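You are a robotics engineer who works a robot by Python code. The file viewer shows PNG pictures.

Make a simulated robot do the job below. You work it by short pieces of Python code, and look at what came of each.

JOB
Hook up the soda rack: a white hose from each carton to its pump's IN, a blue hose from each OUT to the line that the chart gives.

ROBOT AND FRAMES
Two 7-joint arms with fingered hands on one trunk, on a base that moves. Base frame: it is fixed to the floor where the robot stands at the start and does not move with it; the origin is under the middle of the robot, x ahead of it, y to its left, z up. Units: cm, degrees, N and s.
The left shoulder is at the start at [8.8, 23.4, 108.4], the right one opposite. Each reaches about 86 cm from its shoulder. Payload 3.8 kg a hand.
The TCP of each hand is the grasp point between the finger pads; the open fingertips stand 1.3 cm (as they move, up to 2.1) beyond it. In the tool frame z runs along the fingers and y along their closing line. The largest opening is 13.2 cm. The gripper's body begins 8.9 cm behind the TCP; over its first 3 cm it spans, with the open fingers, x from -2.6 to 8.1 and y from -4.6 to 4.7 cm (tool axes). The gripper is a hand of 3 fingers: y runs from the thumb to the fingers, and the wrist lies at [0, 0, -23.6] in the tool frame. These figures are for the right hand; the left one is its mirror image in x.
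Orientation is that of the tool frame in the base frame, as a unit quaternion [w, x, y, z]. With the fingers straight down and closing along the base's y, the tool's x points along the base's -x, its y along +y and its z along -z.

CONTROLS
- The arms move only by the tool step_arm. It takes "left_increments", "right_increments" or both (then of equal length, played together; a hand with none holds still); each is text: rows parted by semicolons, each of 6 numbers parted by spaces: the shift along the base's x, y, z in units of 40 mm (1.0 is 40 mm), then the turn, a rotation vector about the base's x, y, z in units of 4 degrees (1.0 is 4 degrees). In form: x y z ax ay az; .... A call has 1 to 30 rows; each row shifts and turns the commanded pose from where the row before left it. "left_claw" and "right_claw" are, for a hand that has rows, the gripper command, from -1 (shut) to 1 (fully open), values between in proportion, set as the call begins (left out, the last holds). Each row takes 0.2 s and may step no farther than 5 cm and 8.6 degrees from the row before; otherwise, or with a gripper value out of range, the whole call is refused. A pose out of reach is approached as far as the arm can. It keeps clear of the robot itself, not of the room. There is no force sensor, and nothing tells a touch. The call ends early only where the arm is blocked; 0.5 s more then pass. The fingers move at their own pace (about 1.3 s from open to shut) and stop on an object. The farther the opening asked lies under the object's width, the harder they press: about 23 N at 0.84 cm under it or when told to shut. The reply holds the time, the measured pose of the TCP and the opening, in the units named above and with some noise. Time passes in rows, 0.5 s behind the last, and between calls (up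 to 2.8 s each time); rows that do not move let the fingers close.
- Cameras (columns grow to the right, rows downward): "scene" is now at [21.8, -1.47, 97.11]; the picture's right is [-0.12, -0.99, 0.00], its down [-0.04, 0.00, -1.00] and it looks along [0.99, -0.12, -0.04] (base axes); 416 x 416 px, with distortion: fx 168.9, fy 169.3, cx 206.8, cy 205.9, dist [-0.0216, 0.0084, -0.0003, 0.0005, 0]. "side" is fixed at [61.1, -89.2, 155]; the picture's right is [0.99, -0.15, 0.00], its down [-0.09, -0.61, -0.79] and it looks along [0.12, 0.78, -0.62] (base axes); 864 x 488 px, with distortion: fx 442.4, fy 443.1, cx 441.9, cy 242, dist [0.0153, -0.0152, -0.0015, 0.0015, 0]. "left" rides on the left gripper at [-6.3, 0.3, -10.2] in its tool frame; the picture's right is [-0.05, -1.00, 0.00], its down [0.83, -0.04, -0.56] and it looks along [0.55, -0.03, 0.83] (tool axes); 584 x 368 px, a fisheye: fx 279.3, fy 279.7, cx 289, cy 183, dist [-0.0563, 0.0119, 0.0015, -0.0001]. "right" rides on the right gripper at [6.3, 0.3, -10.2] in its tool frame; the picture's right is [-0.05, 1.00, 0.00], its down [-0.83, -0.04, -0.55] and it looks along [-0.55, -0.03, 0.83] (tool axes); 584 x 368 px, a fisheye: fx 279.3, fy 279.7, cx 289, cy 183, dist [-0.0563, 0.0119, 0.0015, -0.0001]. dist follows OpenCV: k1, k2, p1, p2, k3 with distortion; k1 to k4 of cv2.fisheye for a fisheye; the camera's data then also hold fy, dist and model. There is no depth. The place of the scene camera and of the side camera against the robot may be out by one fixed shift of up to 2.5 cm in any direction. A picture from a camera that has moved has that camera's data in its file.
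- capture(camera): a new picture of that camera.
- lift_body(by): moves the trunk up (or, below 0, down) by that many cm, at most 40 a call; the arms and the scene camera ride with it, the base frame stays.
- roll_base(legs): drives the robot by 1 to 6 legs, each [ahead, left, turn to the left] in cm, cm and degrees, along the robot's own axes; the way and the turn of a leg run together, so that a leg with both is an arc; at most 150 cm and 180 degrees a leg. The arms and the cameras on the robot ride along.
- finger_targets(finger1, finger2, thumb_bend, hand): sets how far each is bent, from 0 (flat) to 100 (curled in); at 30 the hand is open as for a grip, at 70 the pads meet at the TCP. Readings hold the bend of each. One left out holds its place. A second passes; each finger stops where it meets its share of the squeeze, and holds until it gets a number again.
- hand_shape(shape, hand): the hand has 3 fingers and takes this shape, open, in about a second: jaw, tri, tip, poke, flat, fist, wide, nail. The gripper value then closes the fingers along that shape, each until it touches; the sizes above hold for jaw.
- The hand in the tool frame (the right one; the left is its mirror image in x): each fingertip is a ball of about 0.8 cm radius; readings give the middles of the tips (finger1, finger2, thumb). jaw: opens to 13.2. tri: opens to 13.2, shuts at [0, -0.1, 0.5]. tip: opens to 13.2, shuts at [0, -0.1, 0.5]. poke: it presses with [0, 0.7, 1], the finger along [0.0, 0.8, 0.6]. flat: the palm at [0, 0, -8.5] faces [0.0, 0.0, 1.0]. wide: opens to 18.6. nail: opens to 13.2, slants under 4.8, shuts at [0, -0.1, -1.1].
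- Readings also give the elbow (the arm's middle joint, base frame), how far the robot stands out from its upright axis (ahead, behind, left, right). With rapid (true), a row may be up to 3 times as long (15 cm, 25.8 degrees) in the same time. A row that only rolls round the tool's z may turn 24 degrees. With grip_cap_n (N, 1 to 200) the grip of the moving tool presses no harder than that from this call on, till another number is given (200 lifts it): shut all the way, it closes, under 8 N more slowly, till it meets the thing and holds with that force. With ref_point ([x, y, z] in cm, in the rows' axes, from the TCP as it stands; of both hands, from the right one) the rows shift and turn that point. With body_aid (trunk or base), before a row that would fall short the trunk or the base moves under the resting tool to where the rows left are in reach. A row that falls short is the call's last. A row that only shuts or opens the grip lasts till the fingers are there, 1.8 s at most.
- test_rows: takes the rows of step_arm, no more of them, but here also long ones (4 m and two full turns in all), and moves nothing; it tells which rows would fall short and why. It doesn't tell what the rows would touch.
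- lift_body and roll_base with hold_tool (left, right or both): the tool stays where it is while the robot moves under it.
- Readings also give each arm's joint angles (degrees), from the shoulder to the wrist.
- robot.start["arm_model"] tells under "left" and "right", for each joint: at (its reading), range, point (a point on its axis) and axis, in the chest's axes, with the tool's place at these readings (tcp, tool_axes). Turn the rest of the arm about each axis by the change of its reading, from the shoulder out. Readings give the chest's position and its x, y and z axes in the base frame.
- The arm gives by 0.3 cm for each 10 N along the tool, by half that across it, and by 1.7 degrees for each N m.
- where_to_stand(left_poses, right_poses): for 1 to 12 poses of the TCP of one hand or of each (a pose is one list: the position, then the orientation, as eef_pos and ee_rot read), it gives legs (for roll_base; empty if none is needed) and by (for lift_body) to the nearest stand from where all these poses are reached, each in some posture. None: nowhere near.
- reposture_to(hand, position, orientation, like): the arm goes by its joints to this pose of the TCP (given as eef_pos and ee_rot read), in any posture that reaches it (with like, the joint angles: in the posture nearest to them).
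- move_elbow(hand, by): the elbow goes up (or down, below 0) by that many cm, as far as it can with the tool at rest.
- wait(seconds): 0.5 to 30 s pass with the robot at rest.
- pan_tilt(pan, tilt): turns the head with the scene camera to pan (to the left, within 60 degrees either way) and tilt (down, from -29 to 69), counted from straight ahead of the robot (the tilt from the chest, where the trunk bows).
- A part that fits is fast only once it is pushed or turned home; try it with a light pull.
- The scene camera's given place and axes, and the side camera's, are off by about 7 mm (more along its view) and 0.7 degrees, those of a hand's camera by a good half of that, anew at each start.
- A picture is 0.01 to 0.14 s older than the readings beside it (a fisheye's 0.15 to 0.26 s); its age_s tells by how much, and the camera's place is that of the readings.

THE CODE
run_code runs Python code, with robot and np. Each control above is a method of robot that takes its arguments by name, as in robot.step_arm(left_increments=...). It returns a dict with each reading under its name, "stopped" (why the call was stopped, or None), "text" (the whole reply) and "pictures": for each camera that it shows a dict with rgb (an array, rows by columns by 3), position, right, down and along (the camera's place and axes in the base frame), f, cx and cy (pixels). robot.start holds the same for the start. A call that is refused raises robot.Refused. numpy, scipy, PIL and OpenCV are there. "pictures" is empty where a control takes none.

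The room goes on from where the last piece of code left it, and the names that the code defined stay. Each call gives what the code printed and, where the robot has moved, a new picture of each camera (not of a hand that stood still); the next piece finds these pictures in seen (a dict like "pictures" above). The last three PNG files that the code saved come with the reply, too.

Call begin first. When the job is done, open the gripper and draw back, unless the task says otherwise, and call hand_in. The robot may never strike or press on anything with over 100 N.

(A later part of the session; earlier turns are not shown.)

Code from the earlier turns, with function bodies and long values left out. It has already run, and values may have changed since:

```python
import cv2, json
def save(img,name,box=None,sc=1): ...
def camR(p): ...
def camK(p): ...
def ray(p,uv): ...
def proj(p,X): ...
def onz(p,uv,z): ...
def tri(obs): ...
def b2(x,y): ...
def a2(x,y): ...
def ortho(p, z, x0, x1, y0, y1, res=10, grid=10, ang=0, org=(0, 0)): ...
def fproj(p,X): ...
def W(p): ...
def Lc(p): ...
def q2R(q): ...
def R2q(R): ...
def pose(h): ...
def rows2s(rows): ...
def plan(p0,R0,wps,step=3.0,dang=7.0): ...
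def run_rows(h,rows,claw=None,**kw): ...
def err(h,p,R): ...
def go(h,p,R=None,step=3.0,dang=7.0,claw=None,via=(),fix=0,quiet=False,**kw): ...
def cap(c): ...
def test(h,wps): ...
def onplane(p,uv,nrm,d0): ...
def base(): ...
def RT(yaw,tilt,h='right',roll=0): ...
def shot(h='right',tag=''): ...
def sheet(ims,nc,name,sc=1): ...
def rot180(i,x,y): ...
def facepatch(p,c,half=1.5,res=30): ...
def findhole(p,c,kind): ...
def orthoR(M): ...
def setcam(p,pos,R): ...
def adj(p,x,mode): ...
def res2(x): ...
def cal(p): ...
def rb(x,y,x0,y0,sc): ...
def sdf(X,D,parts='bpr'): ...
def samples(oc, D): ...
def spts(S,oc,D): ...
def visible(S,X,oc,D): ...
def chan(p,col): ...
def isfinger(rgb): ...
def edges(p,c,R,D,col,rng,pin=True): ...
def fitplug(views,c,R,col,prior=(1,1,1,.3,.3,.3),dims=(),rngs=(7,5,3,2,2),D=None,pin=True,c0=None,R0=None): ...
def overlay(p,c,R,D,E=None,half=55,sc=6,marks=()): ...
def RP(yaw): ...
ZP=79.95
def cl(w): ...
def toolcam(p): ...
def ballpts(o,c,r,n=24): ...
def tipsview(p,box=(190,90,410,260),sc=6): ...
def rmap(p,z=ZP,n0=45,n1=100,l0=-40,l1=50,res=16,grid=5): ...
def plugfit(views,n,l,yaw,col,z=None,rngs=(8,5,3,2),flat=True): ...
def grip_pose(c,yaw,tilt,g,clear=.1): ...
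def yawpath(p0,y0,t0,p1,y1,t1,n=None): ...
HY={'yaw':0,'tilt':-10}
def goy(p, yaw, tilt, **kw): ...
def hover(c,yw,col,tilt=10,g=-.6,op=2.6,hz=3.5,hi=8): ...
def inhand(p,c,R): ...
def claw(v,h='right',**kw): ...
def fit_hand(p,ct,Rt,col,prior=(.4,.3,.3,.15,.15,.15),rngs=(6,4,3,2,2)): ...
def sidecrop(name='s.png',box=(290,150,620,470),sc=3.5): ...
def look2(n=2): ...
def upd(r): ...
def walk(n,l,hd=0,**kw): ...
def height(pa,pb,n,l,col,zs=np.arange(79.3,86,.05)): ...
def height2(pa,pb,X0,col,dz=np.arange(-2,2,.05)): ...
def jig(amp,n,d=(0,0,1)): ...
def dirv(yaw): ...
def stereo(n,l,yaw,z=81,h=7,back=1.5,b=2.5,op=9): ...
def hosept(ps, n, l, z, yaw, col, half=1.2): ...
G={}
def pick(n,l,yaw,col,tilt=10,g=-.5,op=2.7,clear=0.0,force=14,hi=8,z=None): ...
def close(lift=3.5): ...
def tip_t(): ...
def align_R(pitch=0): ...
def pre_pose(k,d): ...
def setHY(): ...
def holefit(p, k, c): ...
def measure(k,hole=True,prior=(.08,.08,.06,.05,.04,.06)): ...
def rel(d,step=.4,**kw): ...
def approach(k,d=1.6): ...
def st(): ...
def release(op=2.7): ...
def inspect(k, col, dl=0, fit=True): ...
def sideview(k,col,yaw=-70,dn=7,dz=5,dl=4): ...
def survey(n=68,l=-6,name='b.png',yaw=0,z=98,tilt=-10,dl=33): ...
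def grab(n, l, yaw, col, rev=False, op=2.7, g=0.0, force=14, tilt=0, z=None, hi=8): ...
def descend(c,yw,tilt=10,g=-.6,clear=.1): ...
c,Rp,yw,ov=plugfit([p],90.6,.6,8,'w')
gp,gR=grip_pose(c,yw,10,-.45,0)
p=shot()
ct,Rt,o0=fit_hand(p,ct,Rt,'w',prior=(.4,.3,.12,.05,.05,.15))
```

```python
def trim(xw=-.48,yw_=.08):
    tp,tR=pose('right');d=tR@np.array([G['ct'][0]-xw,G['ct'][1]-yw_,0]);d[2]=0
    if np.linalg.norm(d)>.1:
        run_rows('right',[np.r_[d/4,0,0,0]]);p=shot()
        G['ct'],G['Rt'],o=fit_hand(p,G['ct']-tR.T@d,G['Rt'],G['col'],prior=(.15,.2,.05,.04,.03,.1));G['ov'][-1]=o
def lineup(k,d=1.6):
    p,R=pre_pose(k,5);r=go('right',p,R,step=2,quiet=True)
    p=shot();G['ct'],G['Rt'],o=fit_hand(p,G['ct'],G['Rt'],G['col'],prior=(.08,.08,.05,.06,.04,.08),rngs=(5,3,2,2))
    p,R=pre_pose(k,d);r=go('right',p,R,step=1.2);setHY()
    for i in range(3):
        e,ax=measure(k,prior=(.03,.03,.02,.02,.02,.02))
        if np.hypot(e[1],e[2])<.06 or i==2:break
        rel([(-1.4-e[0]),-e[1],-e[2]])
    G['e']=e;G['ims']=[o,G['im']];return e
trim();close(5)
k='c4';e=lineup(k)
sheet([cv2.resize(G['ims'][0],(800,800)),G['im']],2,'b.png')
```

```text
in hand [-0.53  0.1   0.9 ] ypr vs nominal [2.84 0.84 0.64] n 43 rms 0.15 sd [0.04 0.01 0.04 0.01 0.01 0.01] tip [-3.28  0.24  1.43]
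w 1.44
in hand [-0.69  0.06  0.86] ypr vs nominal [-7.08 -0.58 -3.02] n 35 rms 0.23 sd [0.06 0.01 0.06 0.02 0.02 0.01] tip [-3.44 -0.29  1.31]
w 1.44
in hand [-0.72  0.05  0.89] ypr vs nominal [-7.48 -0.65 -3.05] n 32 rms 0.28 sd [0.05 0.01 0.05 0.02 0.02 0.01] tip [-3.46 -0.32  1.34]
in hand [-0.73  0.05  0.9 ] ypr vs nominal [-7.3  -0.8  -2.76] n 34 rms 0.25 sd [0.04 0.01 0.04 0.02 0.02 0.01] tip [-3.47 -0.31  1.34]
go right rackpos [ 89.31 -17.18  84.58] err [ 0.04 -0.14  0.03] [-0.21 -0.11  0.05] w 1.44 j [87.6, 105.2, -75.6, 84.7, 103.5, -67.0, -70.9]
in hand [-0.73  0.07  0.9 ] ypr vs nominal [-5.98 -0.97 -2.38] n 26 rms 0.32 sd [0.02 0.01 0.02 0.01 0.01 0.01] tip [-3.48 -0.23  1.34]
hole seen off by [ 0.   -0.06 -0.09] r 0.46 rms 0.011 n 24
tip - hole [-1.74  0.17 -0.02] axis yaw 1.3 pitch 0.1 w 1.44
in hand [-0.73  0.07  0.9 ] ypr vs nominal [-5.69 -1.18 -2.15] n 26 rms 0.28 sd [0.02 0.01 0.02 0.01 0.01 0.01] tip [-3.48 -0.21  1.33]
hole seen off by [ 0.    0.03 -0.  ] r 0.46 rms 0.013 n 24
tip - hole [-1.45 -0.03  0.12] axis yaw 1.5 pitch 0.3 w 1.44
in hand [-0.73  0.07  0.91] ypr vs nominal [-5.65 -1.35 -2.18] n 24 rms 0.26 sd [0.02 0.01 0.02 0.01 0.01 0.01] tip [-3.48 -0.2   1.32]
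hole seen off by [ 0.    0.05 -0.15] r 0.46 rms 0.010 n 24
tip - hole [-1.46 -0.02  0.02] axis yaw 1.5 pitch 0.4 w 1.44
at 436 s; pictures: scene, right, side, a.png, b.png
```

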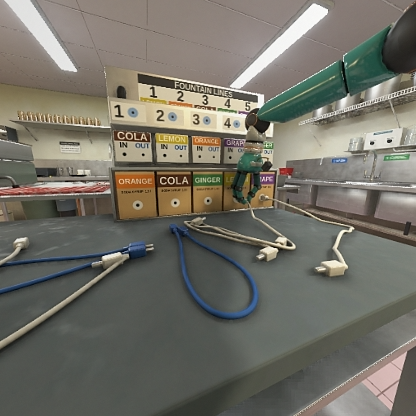

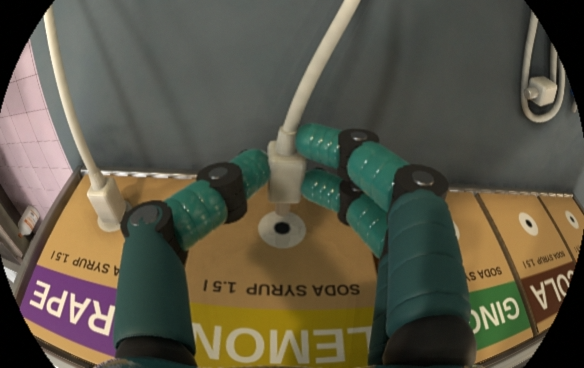

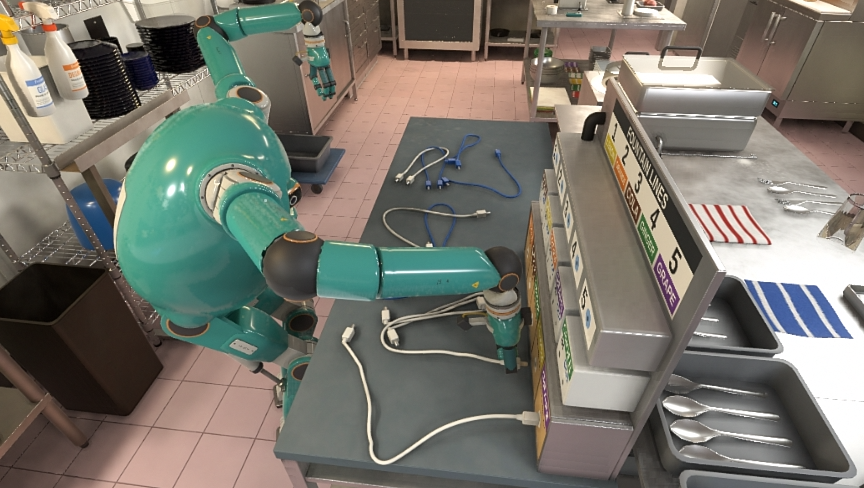

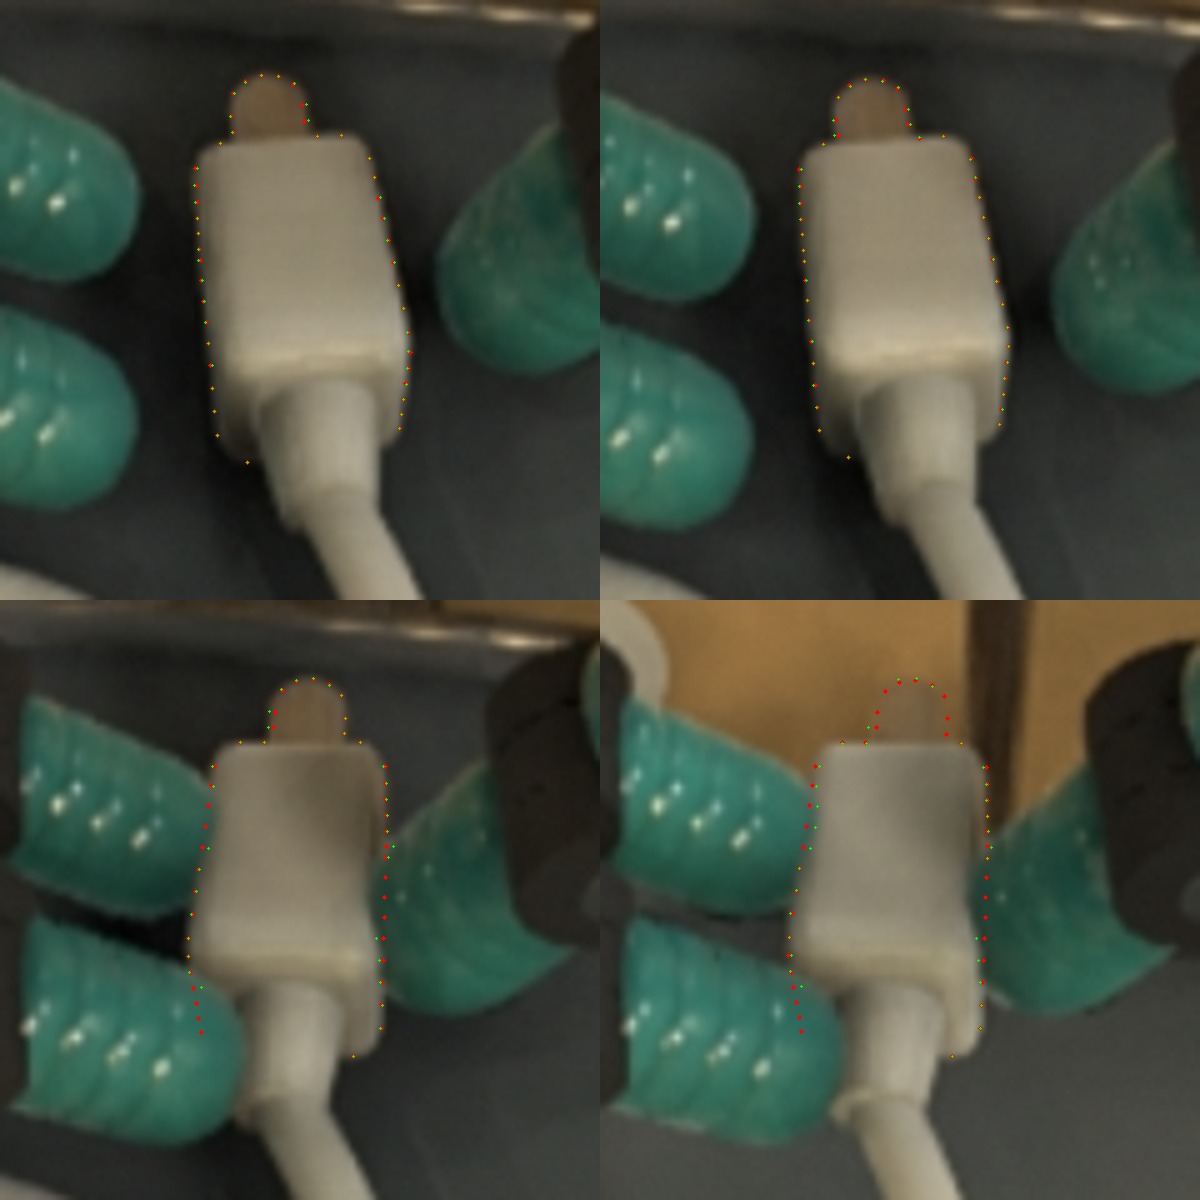

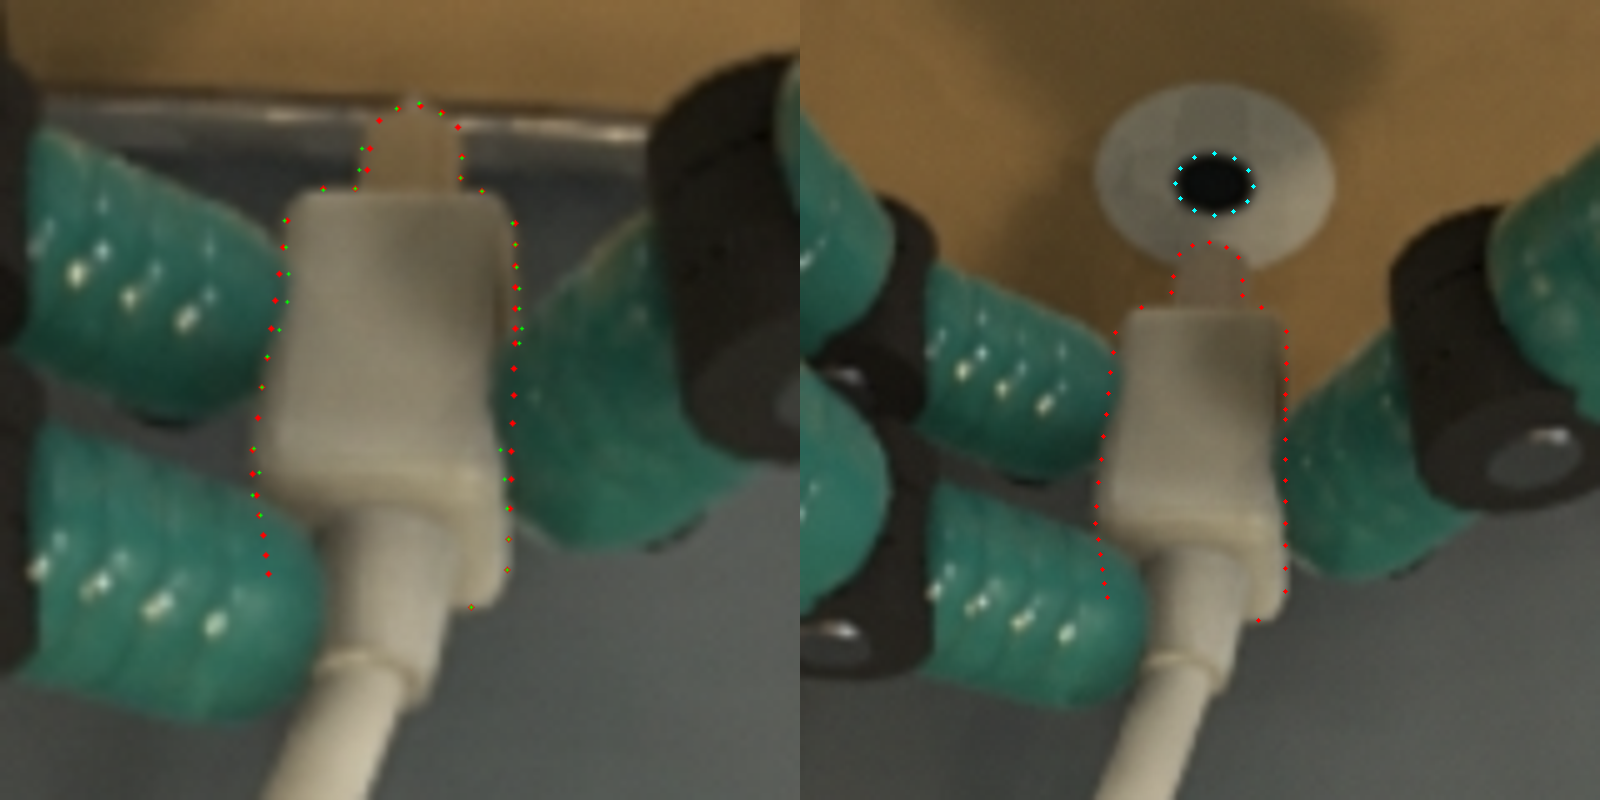

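```python
def push(k,over=.95):
    e=G['e'];rel([-e[0]-.3,-e[1],-e[2]],step=.4)
    rel([1.2,0,0],step=.15);e1,ax=measure(k,hole=False,prior=(.1,.05,.02,.02,.02,.03));ims=[G['im']]
    if e1[0]<.45:
        print('NOT IN');rel([-2.3,0,0]);sheet(ims,1,'c.png');return False
    rel([.52+over,0,0],step=.15);st();e2,ax=measure(k,hole=False,prior=(.1,.05,.02,.02,.02,.03));ims.append(G['im'])
    rel([-over-.55,0,0],step=.2);st();e3,ax=measure(k,hole=False,prior=(.1,.05,.02,.02,.02,.03));ims.append(G['im'])
    rel([.55+.6,0,0],step=.2);st();rel([-.5,0,0],step=.3)
    print('depth in / home / pulled',e1[0].round(2),e2[0].round(2),e3[0].round(2))
    sheet(ims,3,'c.png',.75)
    return e2[0]>1.25 and e3[0]>1.2
ok=push(k)
if ok:
    release();o=sideview(k,'w',dl=7);save(o,'a.png');pa=survey(66,-4)
```

```text
in hand [-0.72  0.06  0.91] ypr vs nominal [-1.92 -1.16 -1.88] n 19 rms 0.34 sd [0.03 0.01 0.02 0.02 0.02 0.01] tip [-3.49 -0.03  1.34]
tip - hole [ 0.87  0.23 -0.15] axis yaw 5.4 pitch 0.1 w 1.35
tcp [ 92.65 -17.38  84.71] tilt 8.15 cam [ 84.95 -18.14  93.84] w 1.34
in hand [-0.64  0.09  0.9 ] ypr vs nominal [-3.15 -1.27 -1.9 ] n 20 rms 0.32 sd [0.03 0.01 0.02 0.02 0.02 0.01] tip [-3.4  -0.06  1.32]
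tip - hole [ 1.56  0.2  -0.12] axis yaw 4.1 pitch -0.5 w 1.34
tcp [ 92.37 -17.35  84.59] tilt 9.64 cam [ 84.57 -18.07  93.69] w 1.19
in hand [-0.72  0.11  0.91] ypr vs nominal [-5.65 -0.93 -1.65] n 22 rms 0.26 sd [0.03 0.01 0.02 0.02 0.02 0.01] tip [-3.47 -0.16  1.34]
tip - hole [1.46 0.05 0.04] axis yaw 1.3 pitch 0.5 w 1.19
tcp [ 92.66 -17.49  84.44] tilt 8.72 cam [ 84.72 -18.    93.67] w 1.23
depth in / home / pulled 0.87 1.56 1.46
seat c4 gap 0.01 [-1.39 -0.   -0.  ] [1.78 0.48 2.89] n 25 rms 0.32
at 457 s; pictures: scene, right, side, c.png, a.png, b.png
```

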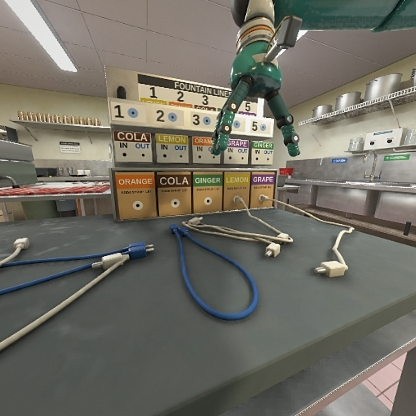

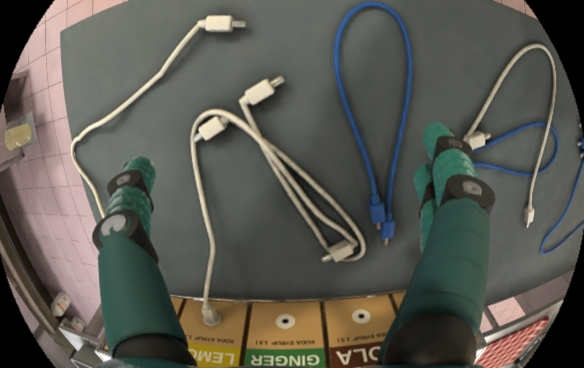

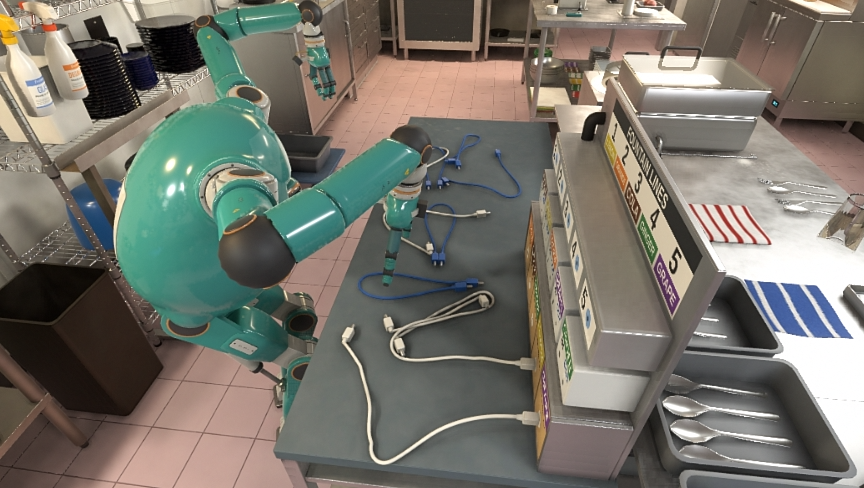

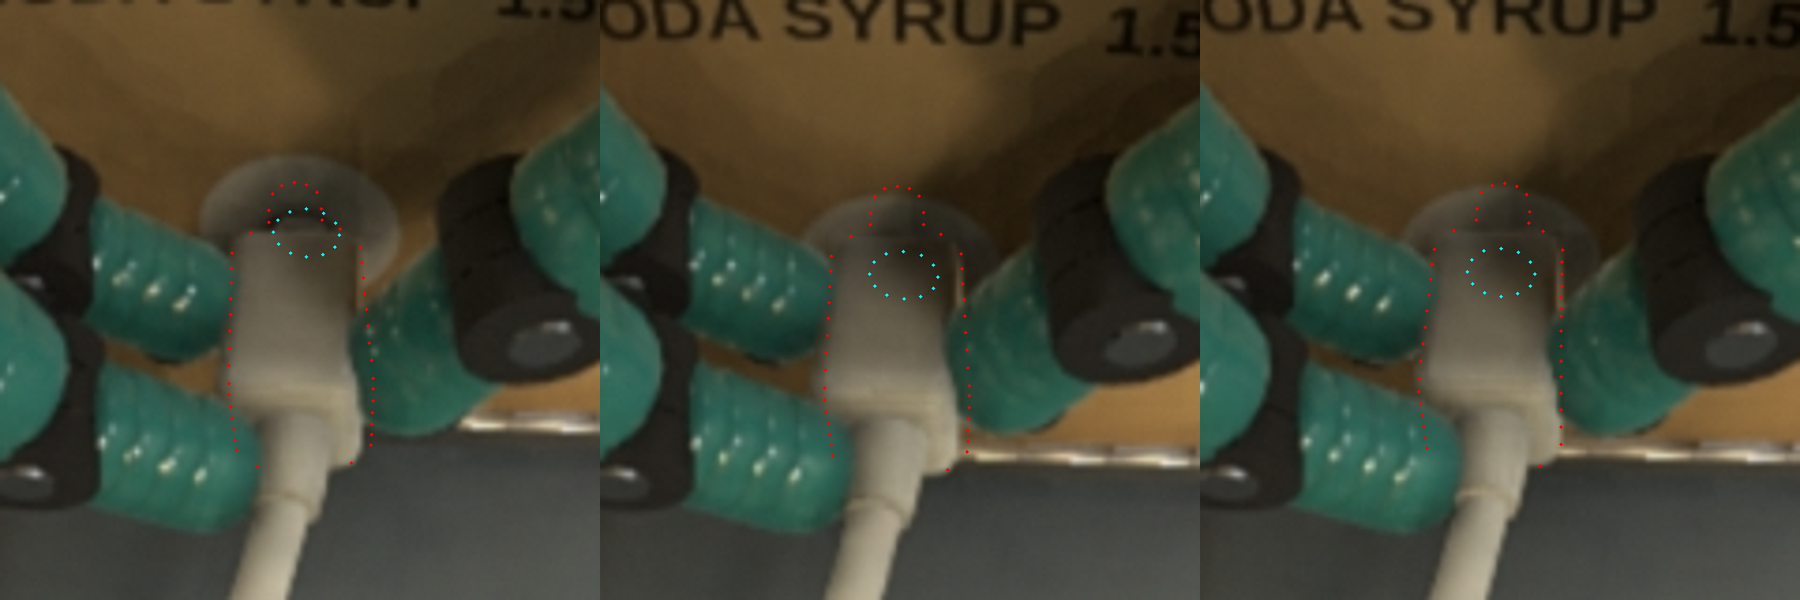

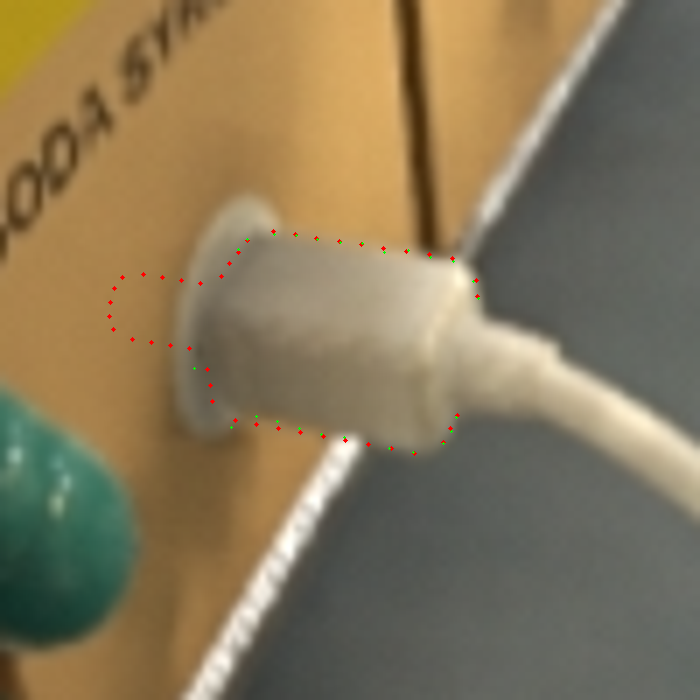

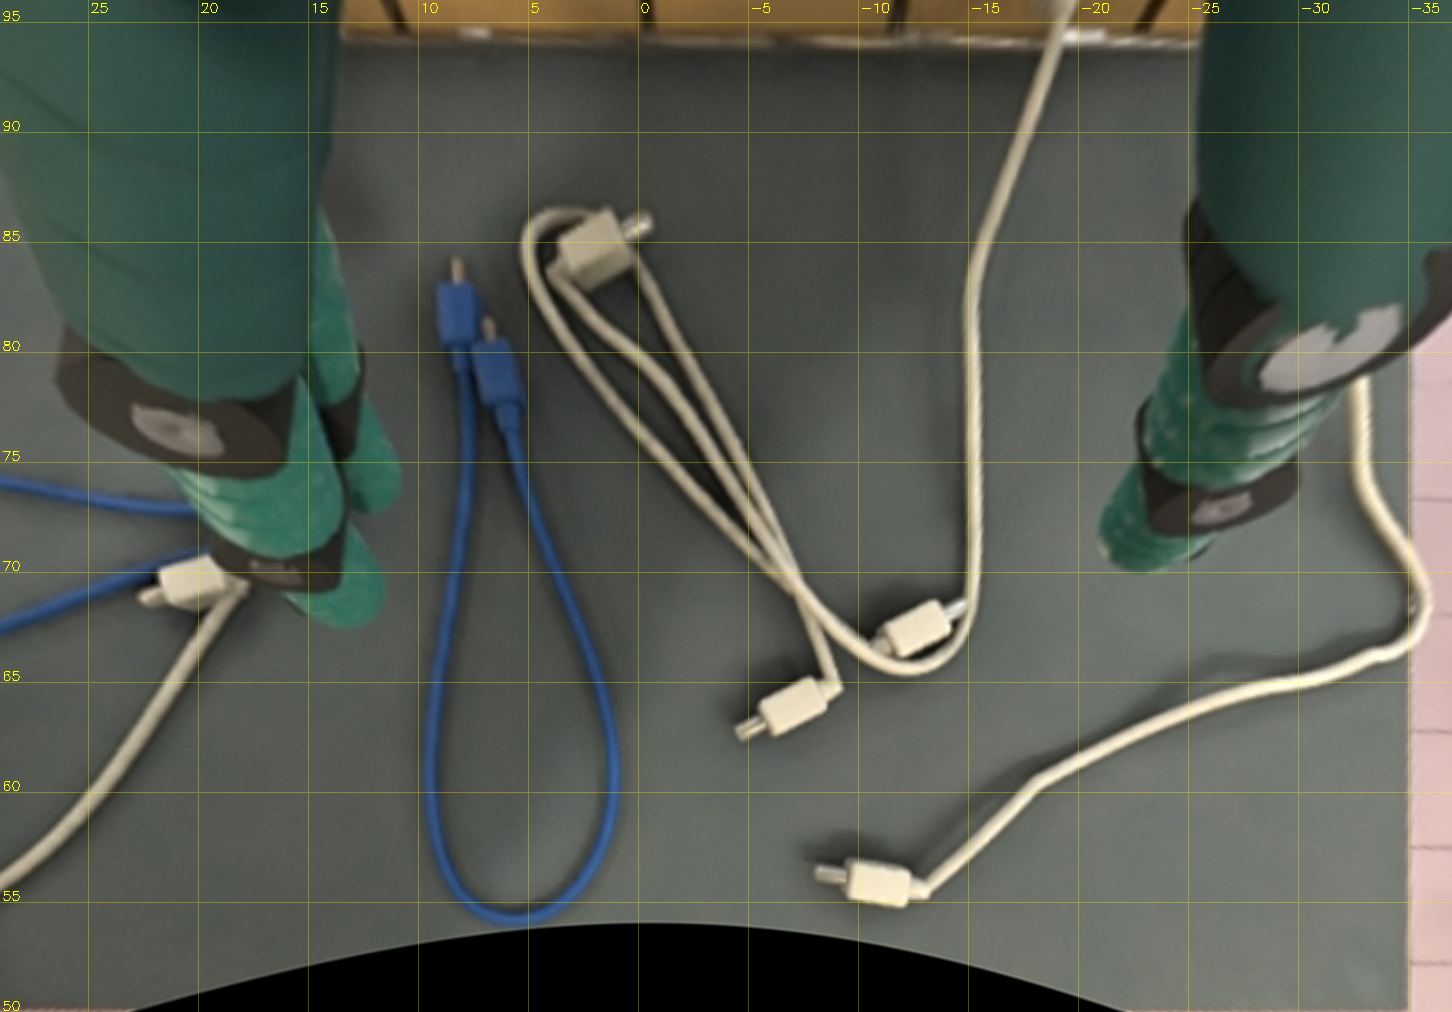

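```python
r=goy(W([79,8,87]),0,0,claw=cl(6),quiet=True);p=cal(shot())
c,Rp,yw,ov=plugfit([p],81.5,8.2,0,'b')
gp,gR=grip_pose(c,yw,0,1.6,.15)
r=goy(gp+[0,0,4],yw,0,claw=cl(2.3),quiet=True)
r=goy(gp+[0,0,2.5],yw,0,step=1,fix=1,quiet=True)
r=goy(gp,yw,0,step=.7)
gp,gR=grip_pose(c,yw,0,0,.1)
r=goy(gp,yw,0,step=.5);p=shot();i1=tipsview(p)
r=claw(-1,grip_cap_n=14);p=shot();print(p['w'])
sheet([i1,tipsview(p)],2,'a.png',.7)
```

```text
plug [81.28  8.24 79.95] [3.13 0.81 0.56] n 41 rms 0.17
go right rackpos [82.85  8.23 80.62] err [ 0.03 -0.02 -0.  ] [-0.26 -0.32  0.02] w 2.28 j [96.0, 77.5, -74.2, 93.6, 93.0, -79.7, -29.5]
go right rackpos [81.41  8.19 80.65] err [-0.13 -0.02 -0.08] [0.03 0.34 0.47] w 2.28 j [98.2, 79.5, -77.0, 98.4, 93.1, -78.2, -25.8]
1.57
at 467 s; pictures: scene, right, side, a.png
```

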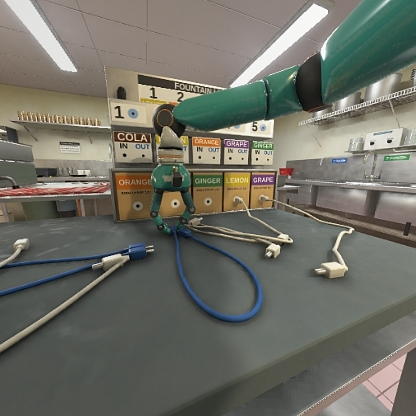

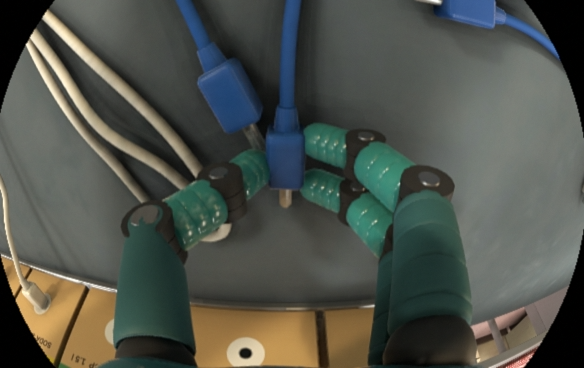

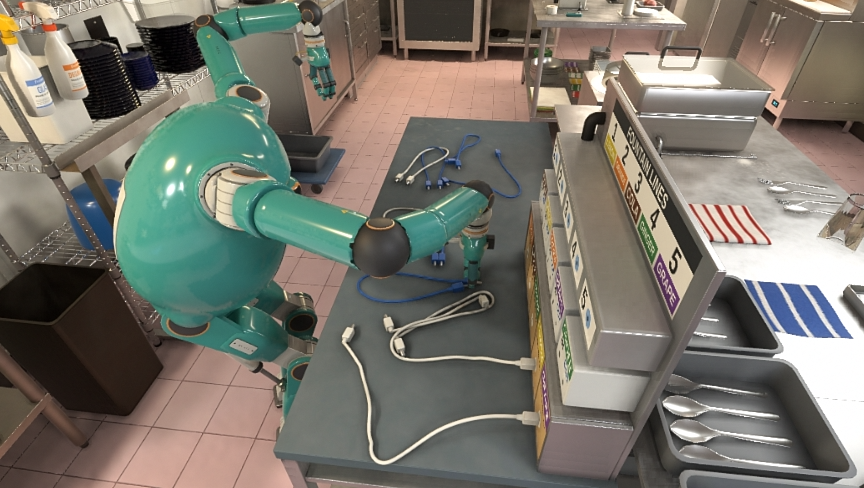

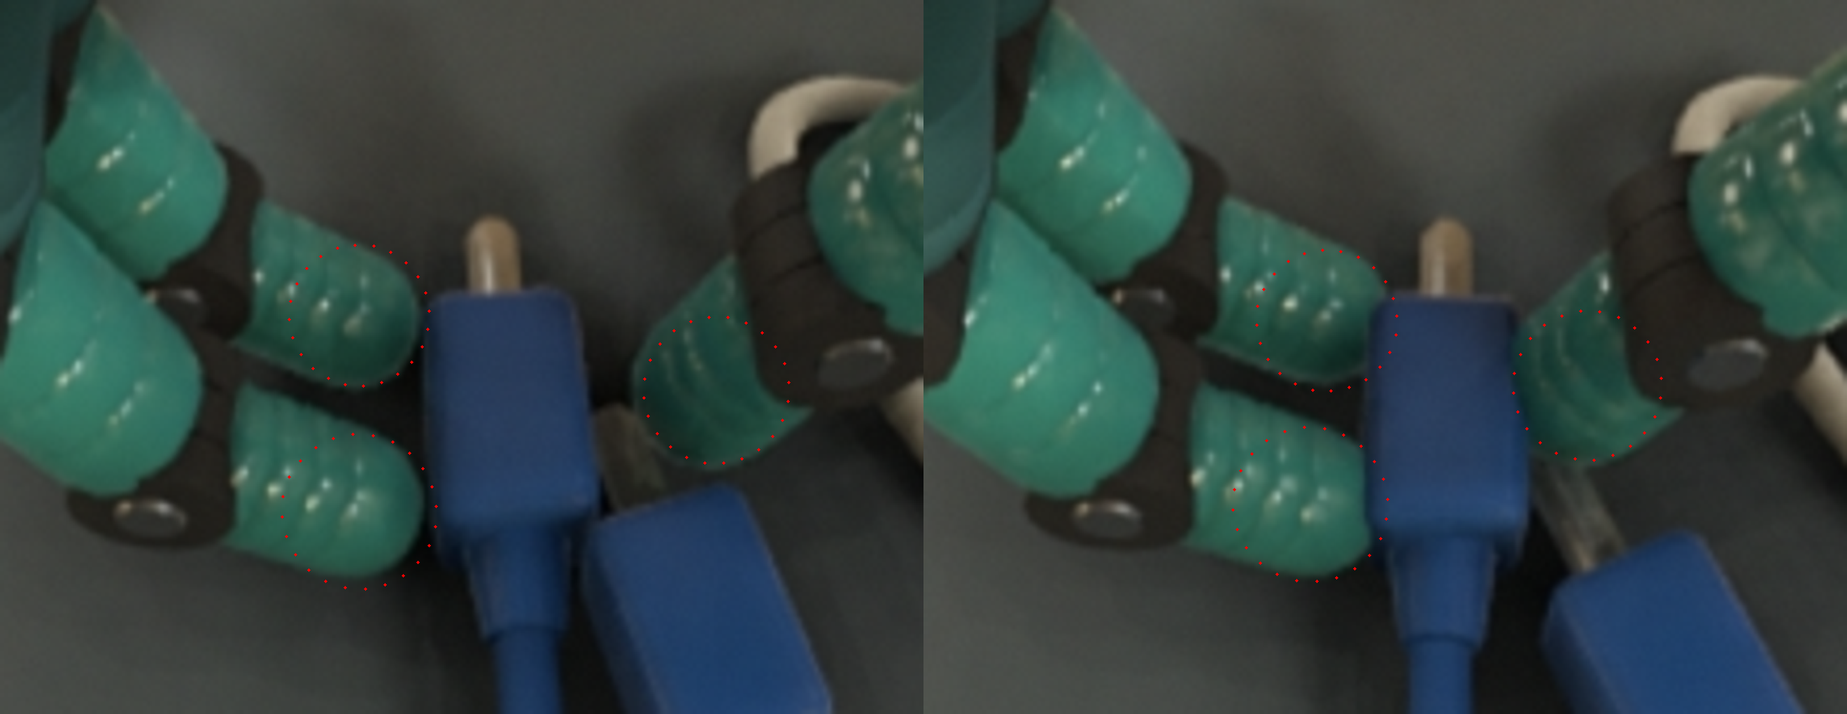

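```python
r=goy(W([80,10,95]),3,10,step=1.5,quiet=True)
r=goy(W([76,10,125]),10,45,step=2,quiet=True)
r=goy(W([76,12,145]),15,75,step=2)
p1=cap('side')
r=walk(20.5,52,25)
r=walk(20.5,90,25)
upd(robot.pan_tilt(pan=-20,tilt=15))
r=goy(W([90,90,142]),-20,75,step=1.5);upd(robot.wait(seconds=6))
save(p1['rgb'],'a.png')
```

```text
go right rackpos [ 76.05  11.94 144.92] err [-0.03  0.07  0.08] [-0.27  0.05  0.09] w 1.41 j [159.3, 75.9, -59.1, 97.1, 65.4, -104.4, -38.2]
base (array([20.84, 51.78]), 24.7) hand [ 76.75  49.08 144.97]
base (array([20.77, 89.71]), 24.7) hand [ 76.84  86.84 144.94]
go right rackpos [ 90.02  89.9  142.14] err [ 0.    0.11 -0.14] [-0.11 -0.03 -0.17] w 1.48 j [155.3, 53.5, -77.6, 65.5, 39.6, -106.9, -29.7]
at 493 s; pictures: scene, right, left, side, a.png
```

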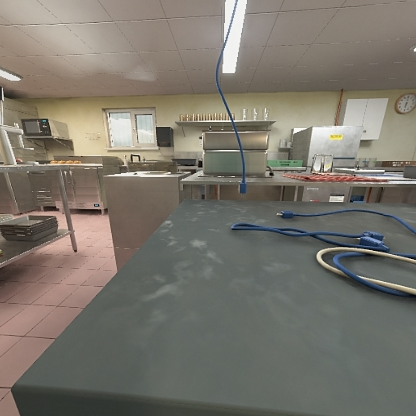

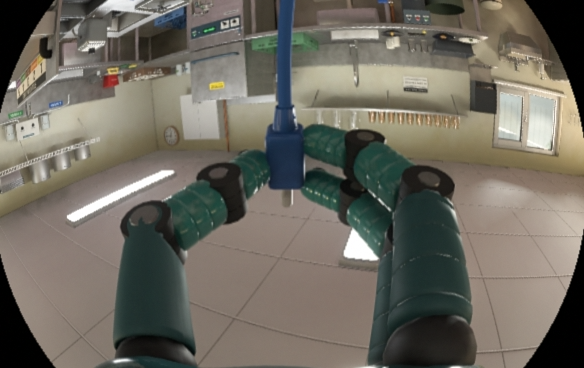

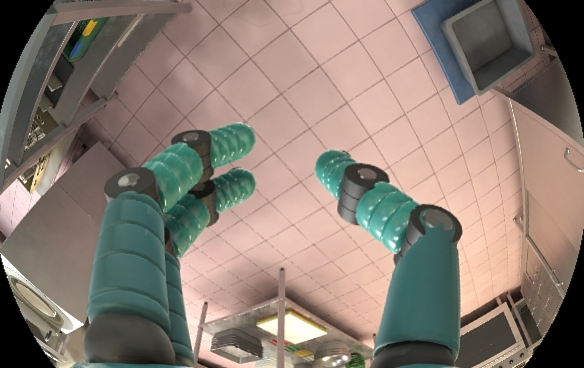

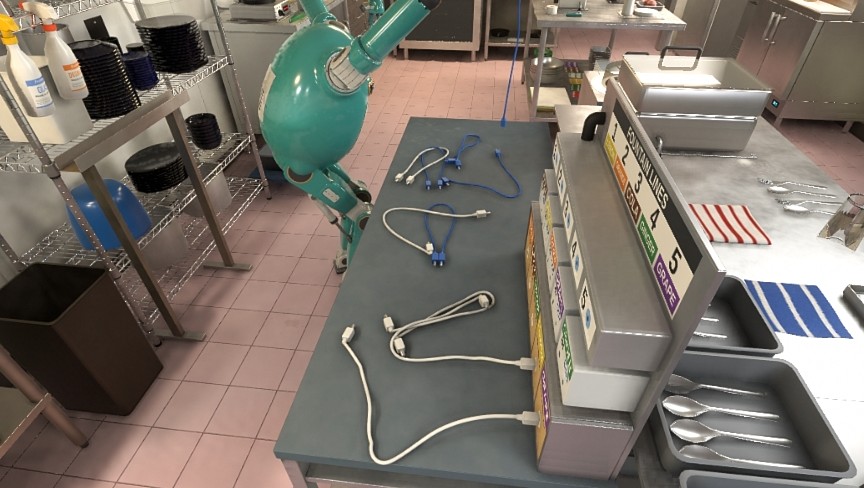

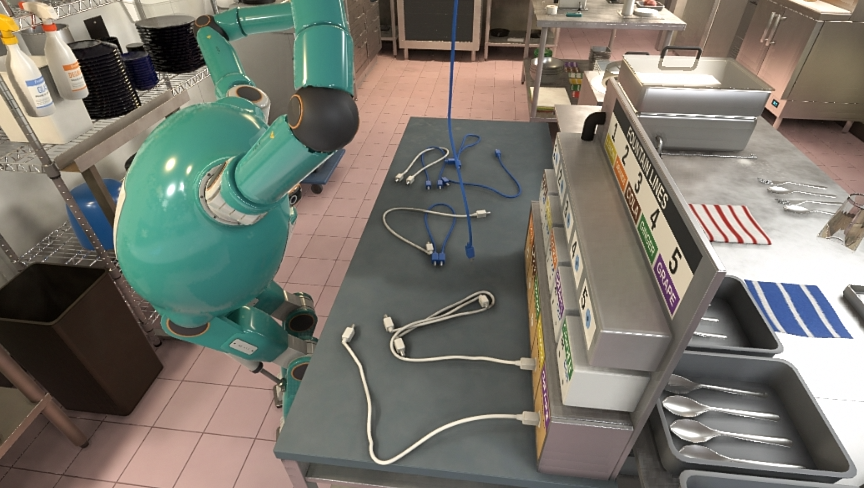

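```python
r=goy(W([66,88,141]),-20,75,step=1.2,quiet=True);upd(robot.wait(seconds=5))
r=goy(W([69,89,132]),-25,65,step=1.2,quiet=True)
r=goy(W([78,90,112]),-40,35,step=1.5,quiet=True);s1=cap('scene')
r=goy(W([86,88,92]),-55,5,step=1.5);s2=cap('scene')
r=goy(W([86,86,80.75]),-60,0,step=1.2);s3=cap('scene')
sheet([q['rgb'][100:380,60:416] for q in(s1,s2,s3)],3,'a.png',1.7)
```

```text
go right rackpos [86.18 88.26 92.02] err [-0.24 -0.2  -0.02] [-0.05 -0.07  0.32] w 1.51 j [120.1, -9.2, 86.7, 83.2, -85.8, -103.2, -58.3]
go right rackpos [85.96 85.88 80.56] err [0.07 0.1  0.19] [ 0.16  0.02 -0.23] w 1.51 j [111.2, -9.1, 93.5, 85.3, -77.1, -96.4, -57.4]
at 517 s; pictures: scene, right, side, a.png
```

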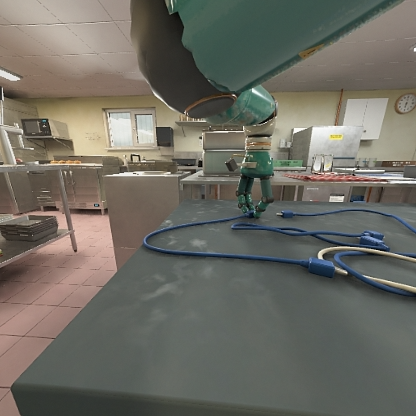

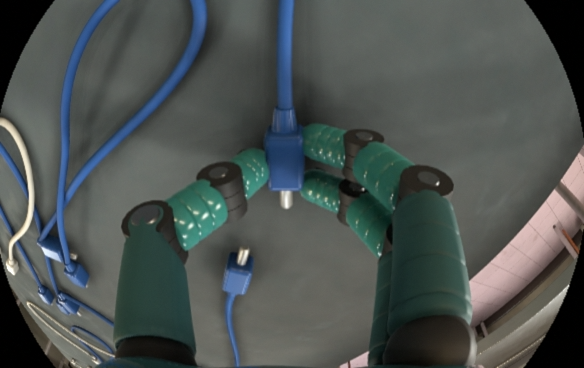

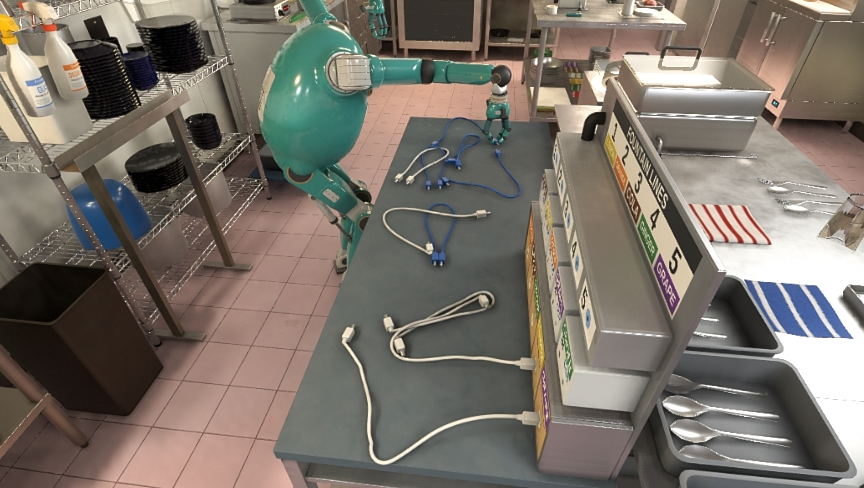

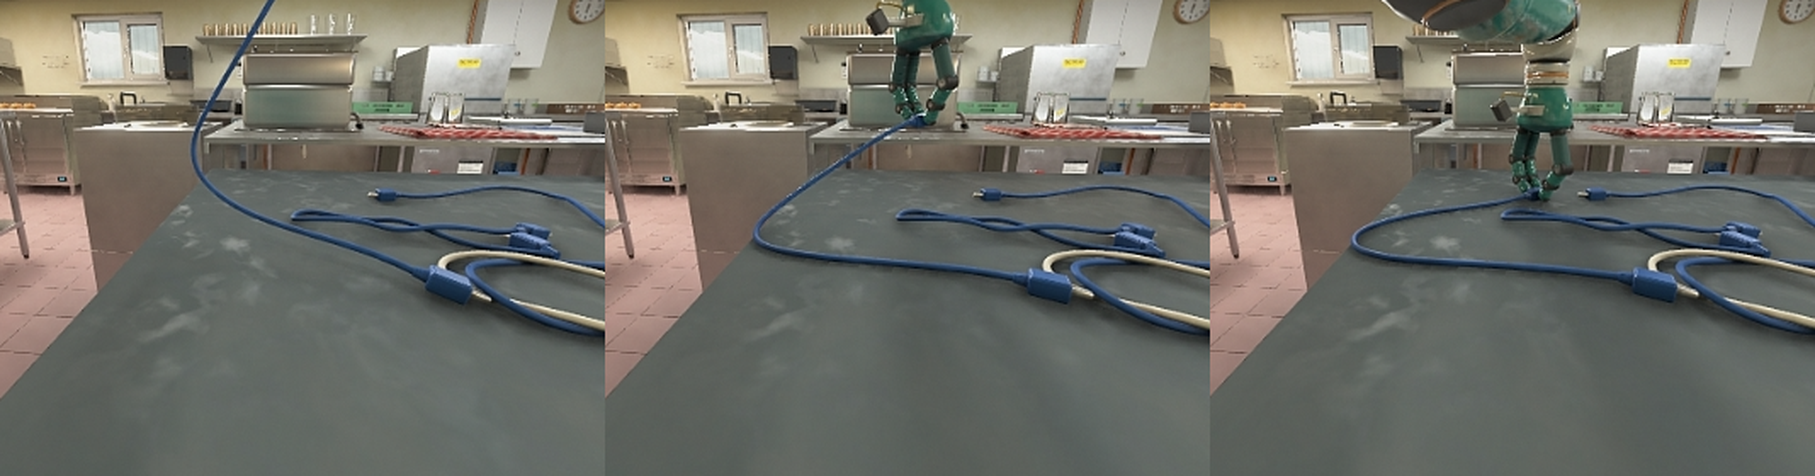

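```python
r=claw(cl(3),grip_cap_n=200)
r=goy(W([84,86,96]),-55,5,step=1.5,quiet=True)
NORM=[115,80,-70,105,105,-95,-25]
def repost(p,yaw,tilt,like=NORM):
    r=upd(robot.reposture_to(hand='right',position=[float(v) for v in p],orientation=R2q(RT(yaw,tilt)),like=like));HY.update(yaw=yaw,tilt=tilt)
    print('repost',Lc(pose('right')[0]),r['right_joint angles']);return r
repost(W([74,76,102]),0,5)
pa=survey(68,72)
```

```text
repost [ 74.06  75.93 101.93] [115.6, 101.3, -63.1, 116.2, 109.4, -101.4, -20.5]
at 531 s; pictures: scene, right, side, b.png
```

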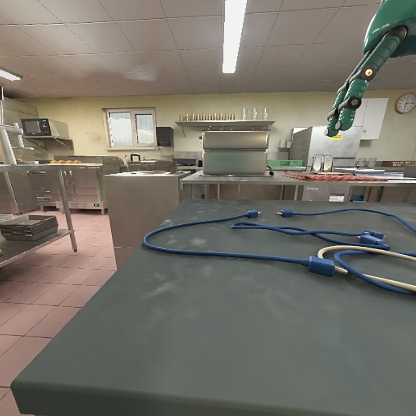

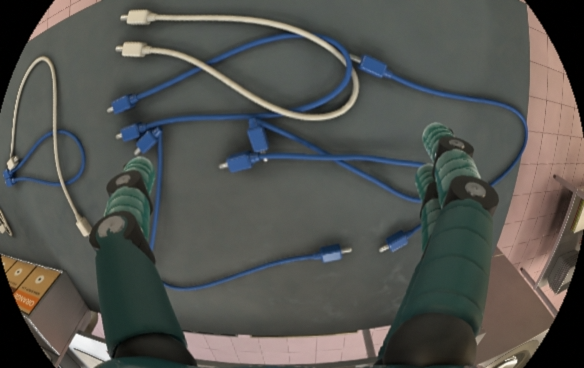

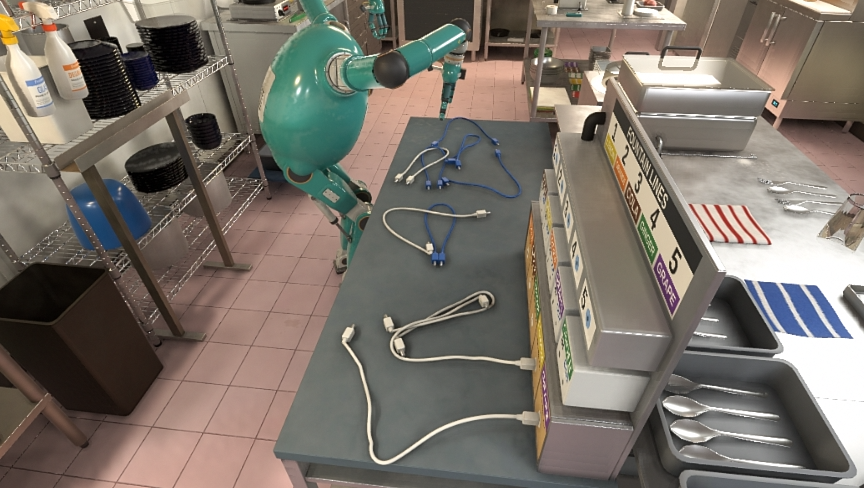

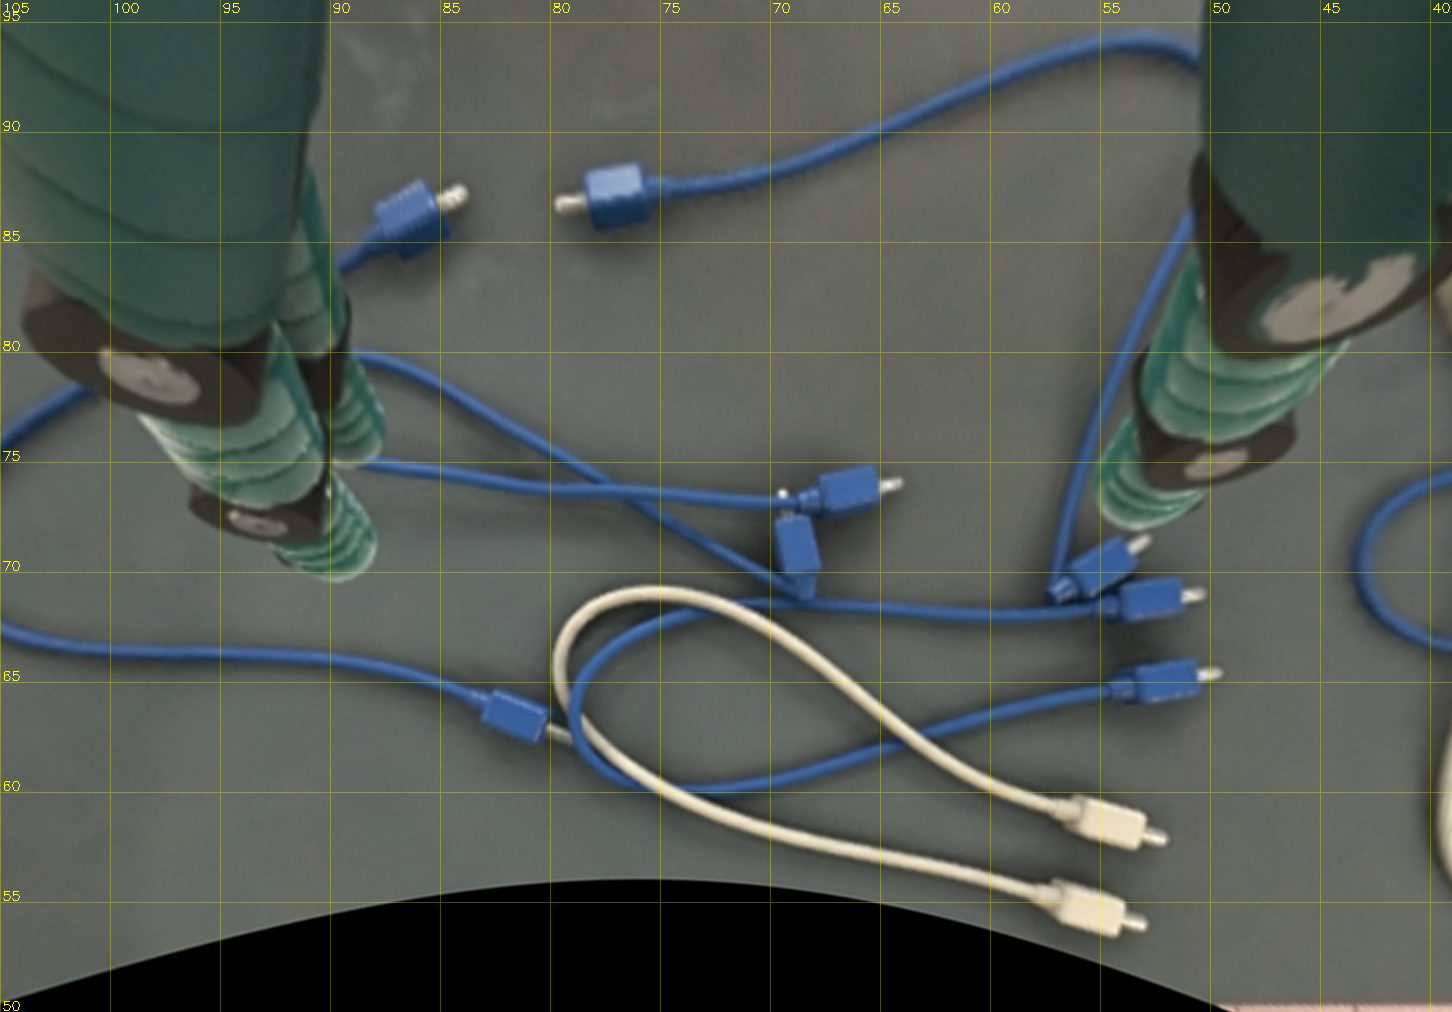

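```python
def pick(n,l,yaw,col,tilt=10,g=-.4,op=2.7,clear=0.0,force=14,hi=8,z=None):
    c=W([n,l,ZP if z is None else z])
    c,yw,ov,p=hover(c,yaw,col,tilt,g,op,hi=hi)
    p=descend(c,yw,tilt,g,clear)
    ct,Rt=inhand(p,c,RP(yw));print('expected',ct)
    ct,Rt,o0=fit_hand(p,ct,Rt,col,prior=(.25,.3,.12,.05,.05,.15))
    G.update(ct=ct,Rt=Rt,col=col,ov=[cv2.resize(ov[0],(600,600)),o0],force=force)
    trim(-.4)
r=goy(W([66,76,102]),0,5,quiet=True)
r=walk(20.5,50,25);r=walk(20.5,14,25)
upd(robot.pan_tilt(pan=-45,tilt=12))
pick(63.8,-6.8,115,'w');close(4)
```

```text
base (array([20.18, 50.48]), 24.5) hand [ 65.38  36.66 102.17]
base (array([21.19, 14.45]), 24.6) hand [ 66.25   0.43 102.17]
go right rackpos [64.58 -8.51 84.43] err [ 0.13 -0.09 -0.16] [-0.01 -0.15 -0.06] w 2.79 j [102.6, 128.4, -92.1, 136.3, 106.4, -64.2, -154.7]
plug [63.83 -7.06 79.95] [117.66   1.13   0.85] n 44 rms 0.15
down: err [ 0.06 -0.1   0.07]
expected [-0.17  0.09  0.73]
in hand [-0.15  0.03  0.78] ypr vs nominal [ 0.16  1.53 -0.07] n 41 rms 0.18 sd [0.05 0.01 0.04 0.01 0.02 0.01] tip [-2.89  0.04  1.34]
in hand [-0.38  0.11  0.86] ypr vs nominal [-0.    1.67 -0.15] n 39 rms 0.16 sd [0.04 0.01 0.03 0.01 0.02 0.01] tip [-3.12  0.11  1.42]
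w 1.4
in hand [-0.48  0.12  0.82] ypr vs nominal [-0.35  1.63 -1.97] n 32 rms 0.23 sd [0.06 0.01 0.06 0.02 0.02 0.01] tip [-3.22  0.11  1.39]
w 1.4
in hand [-0.52  0.1   0.88] ypr vs nominal [ 0.91  0.48 -0.01] n 29 rms 0.25 sd [0.05 0.01 0.06 0.02 0.02 0.01] tip [-3.28  0.15  1.39]
at 556 s; pictures: scene, right, left, side, a.png
```

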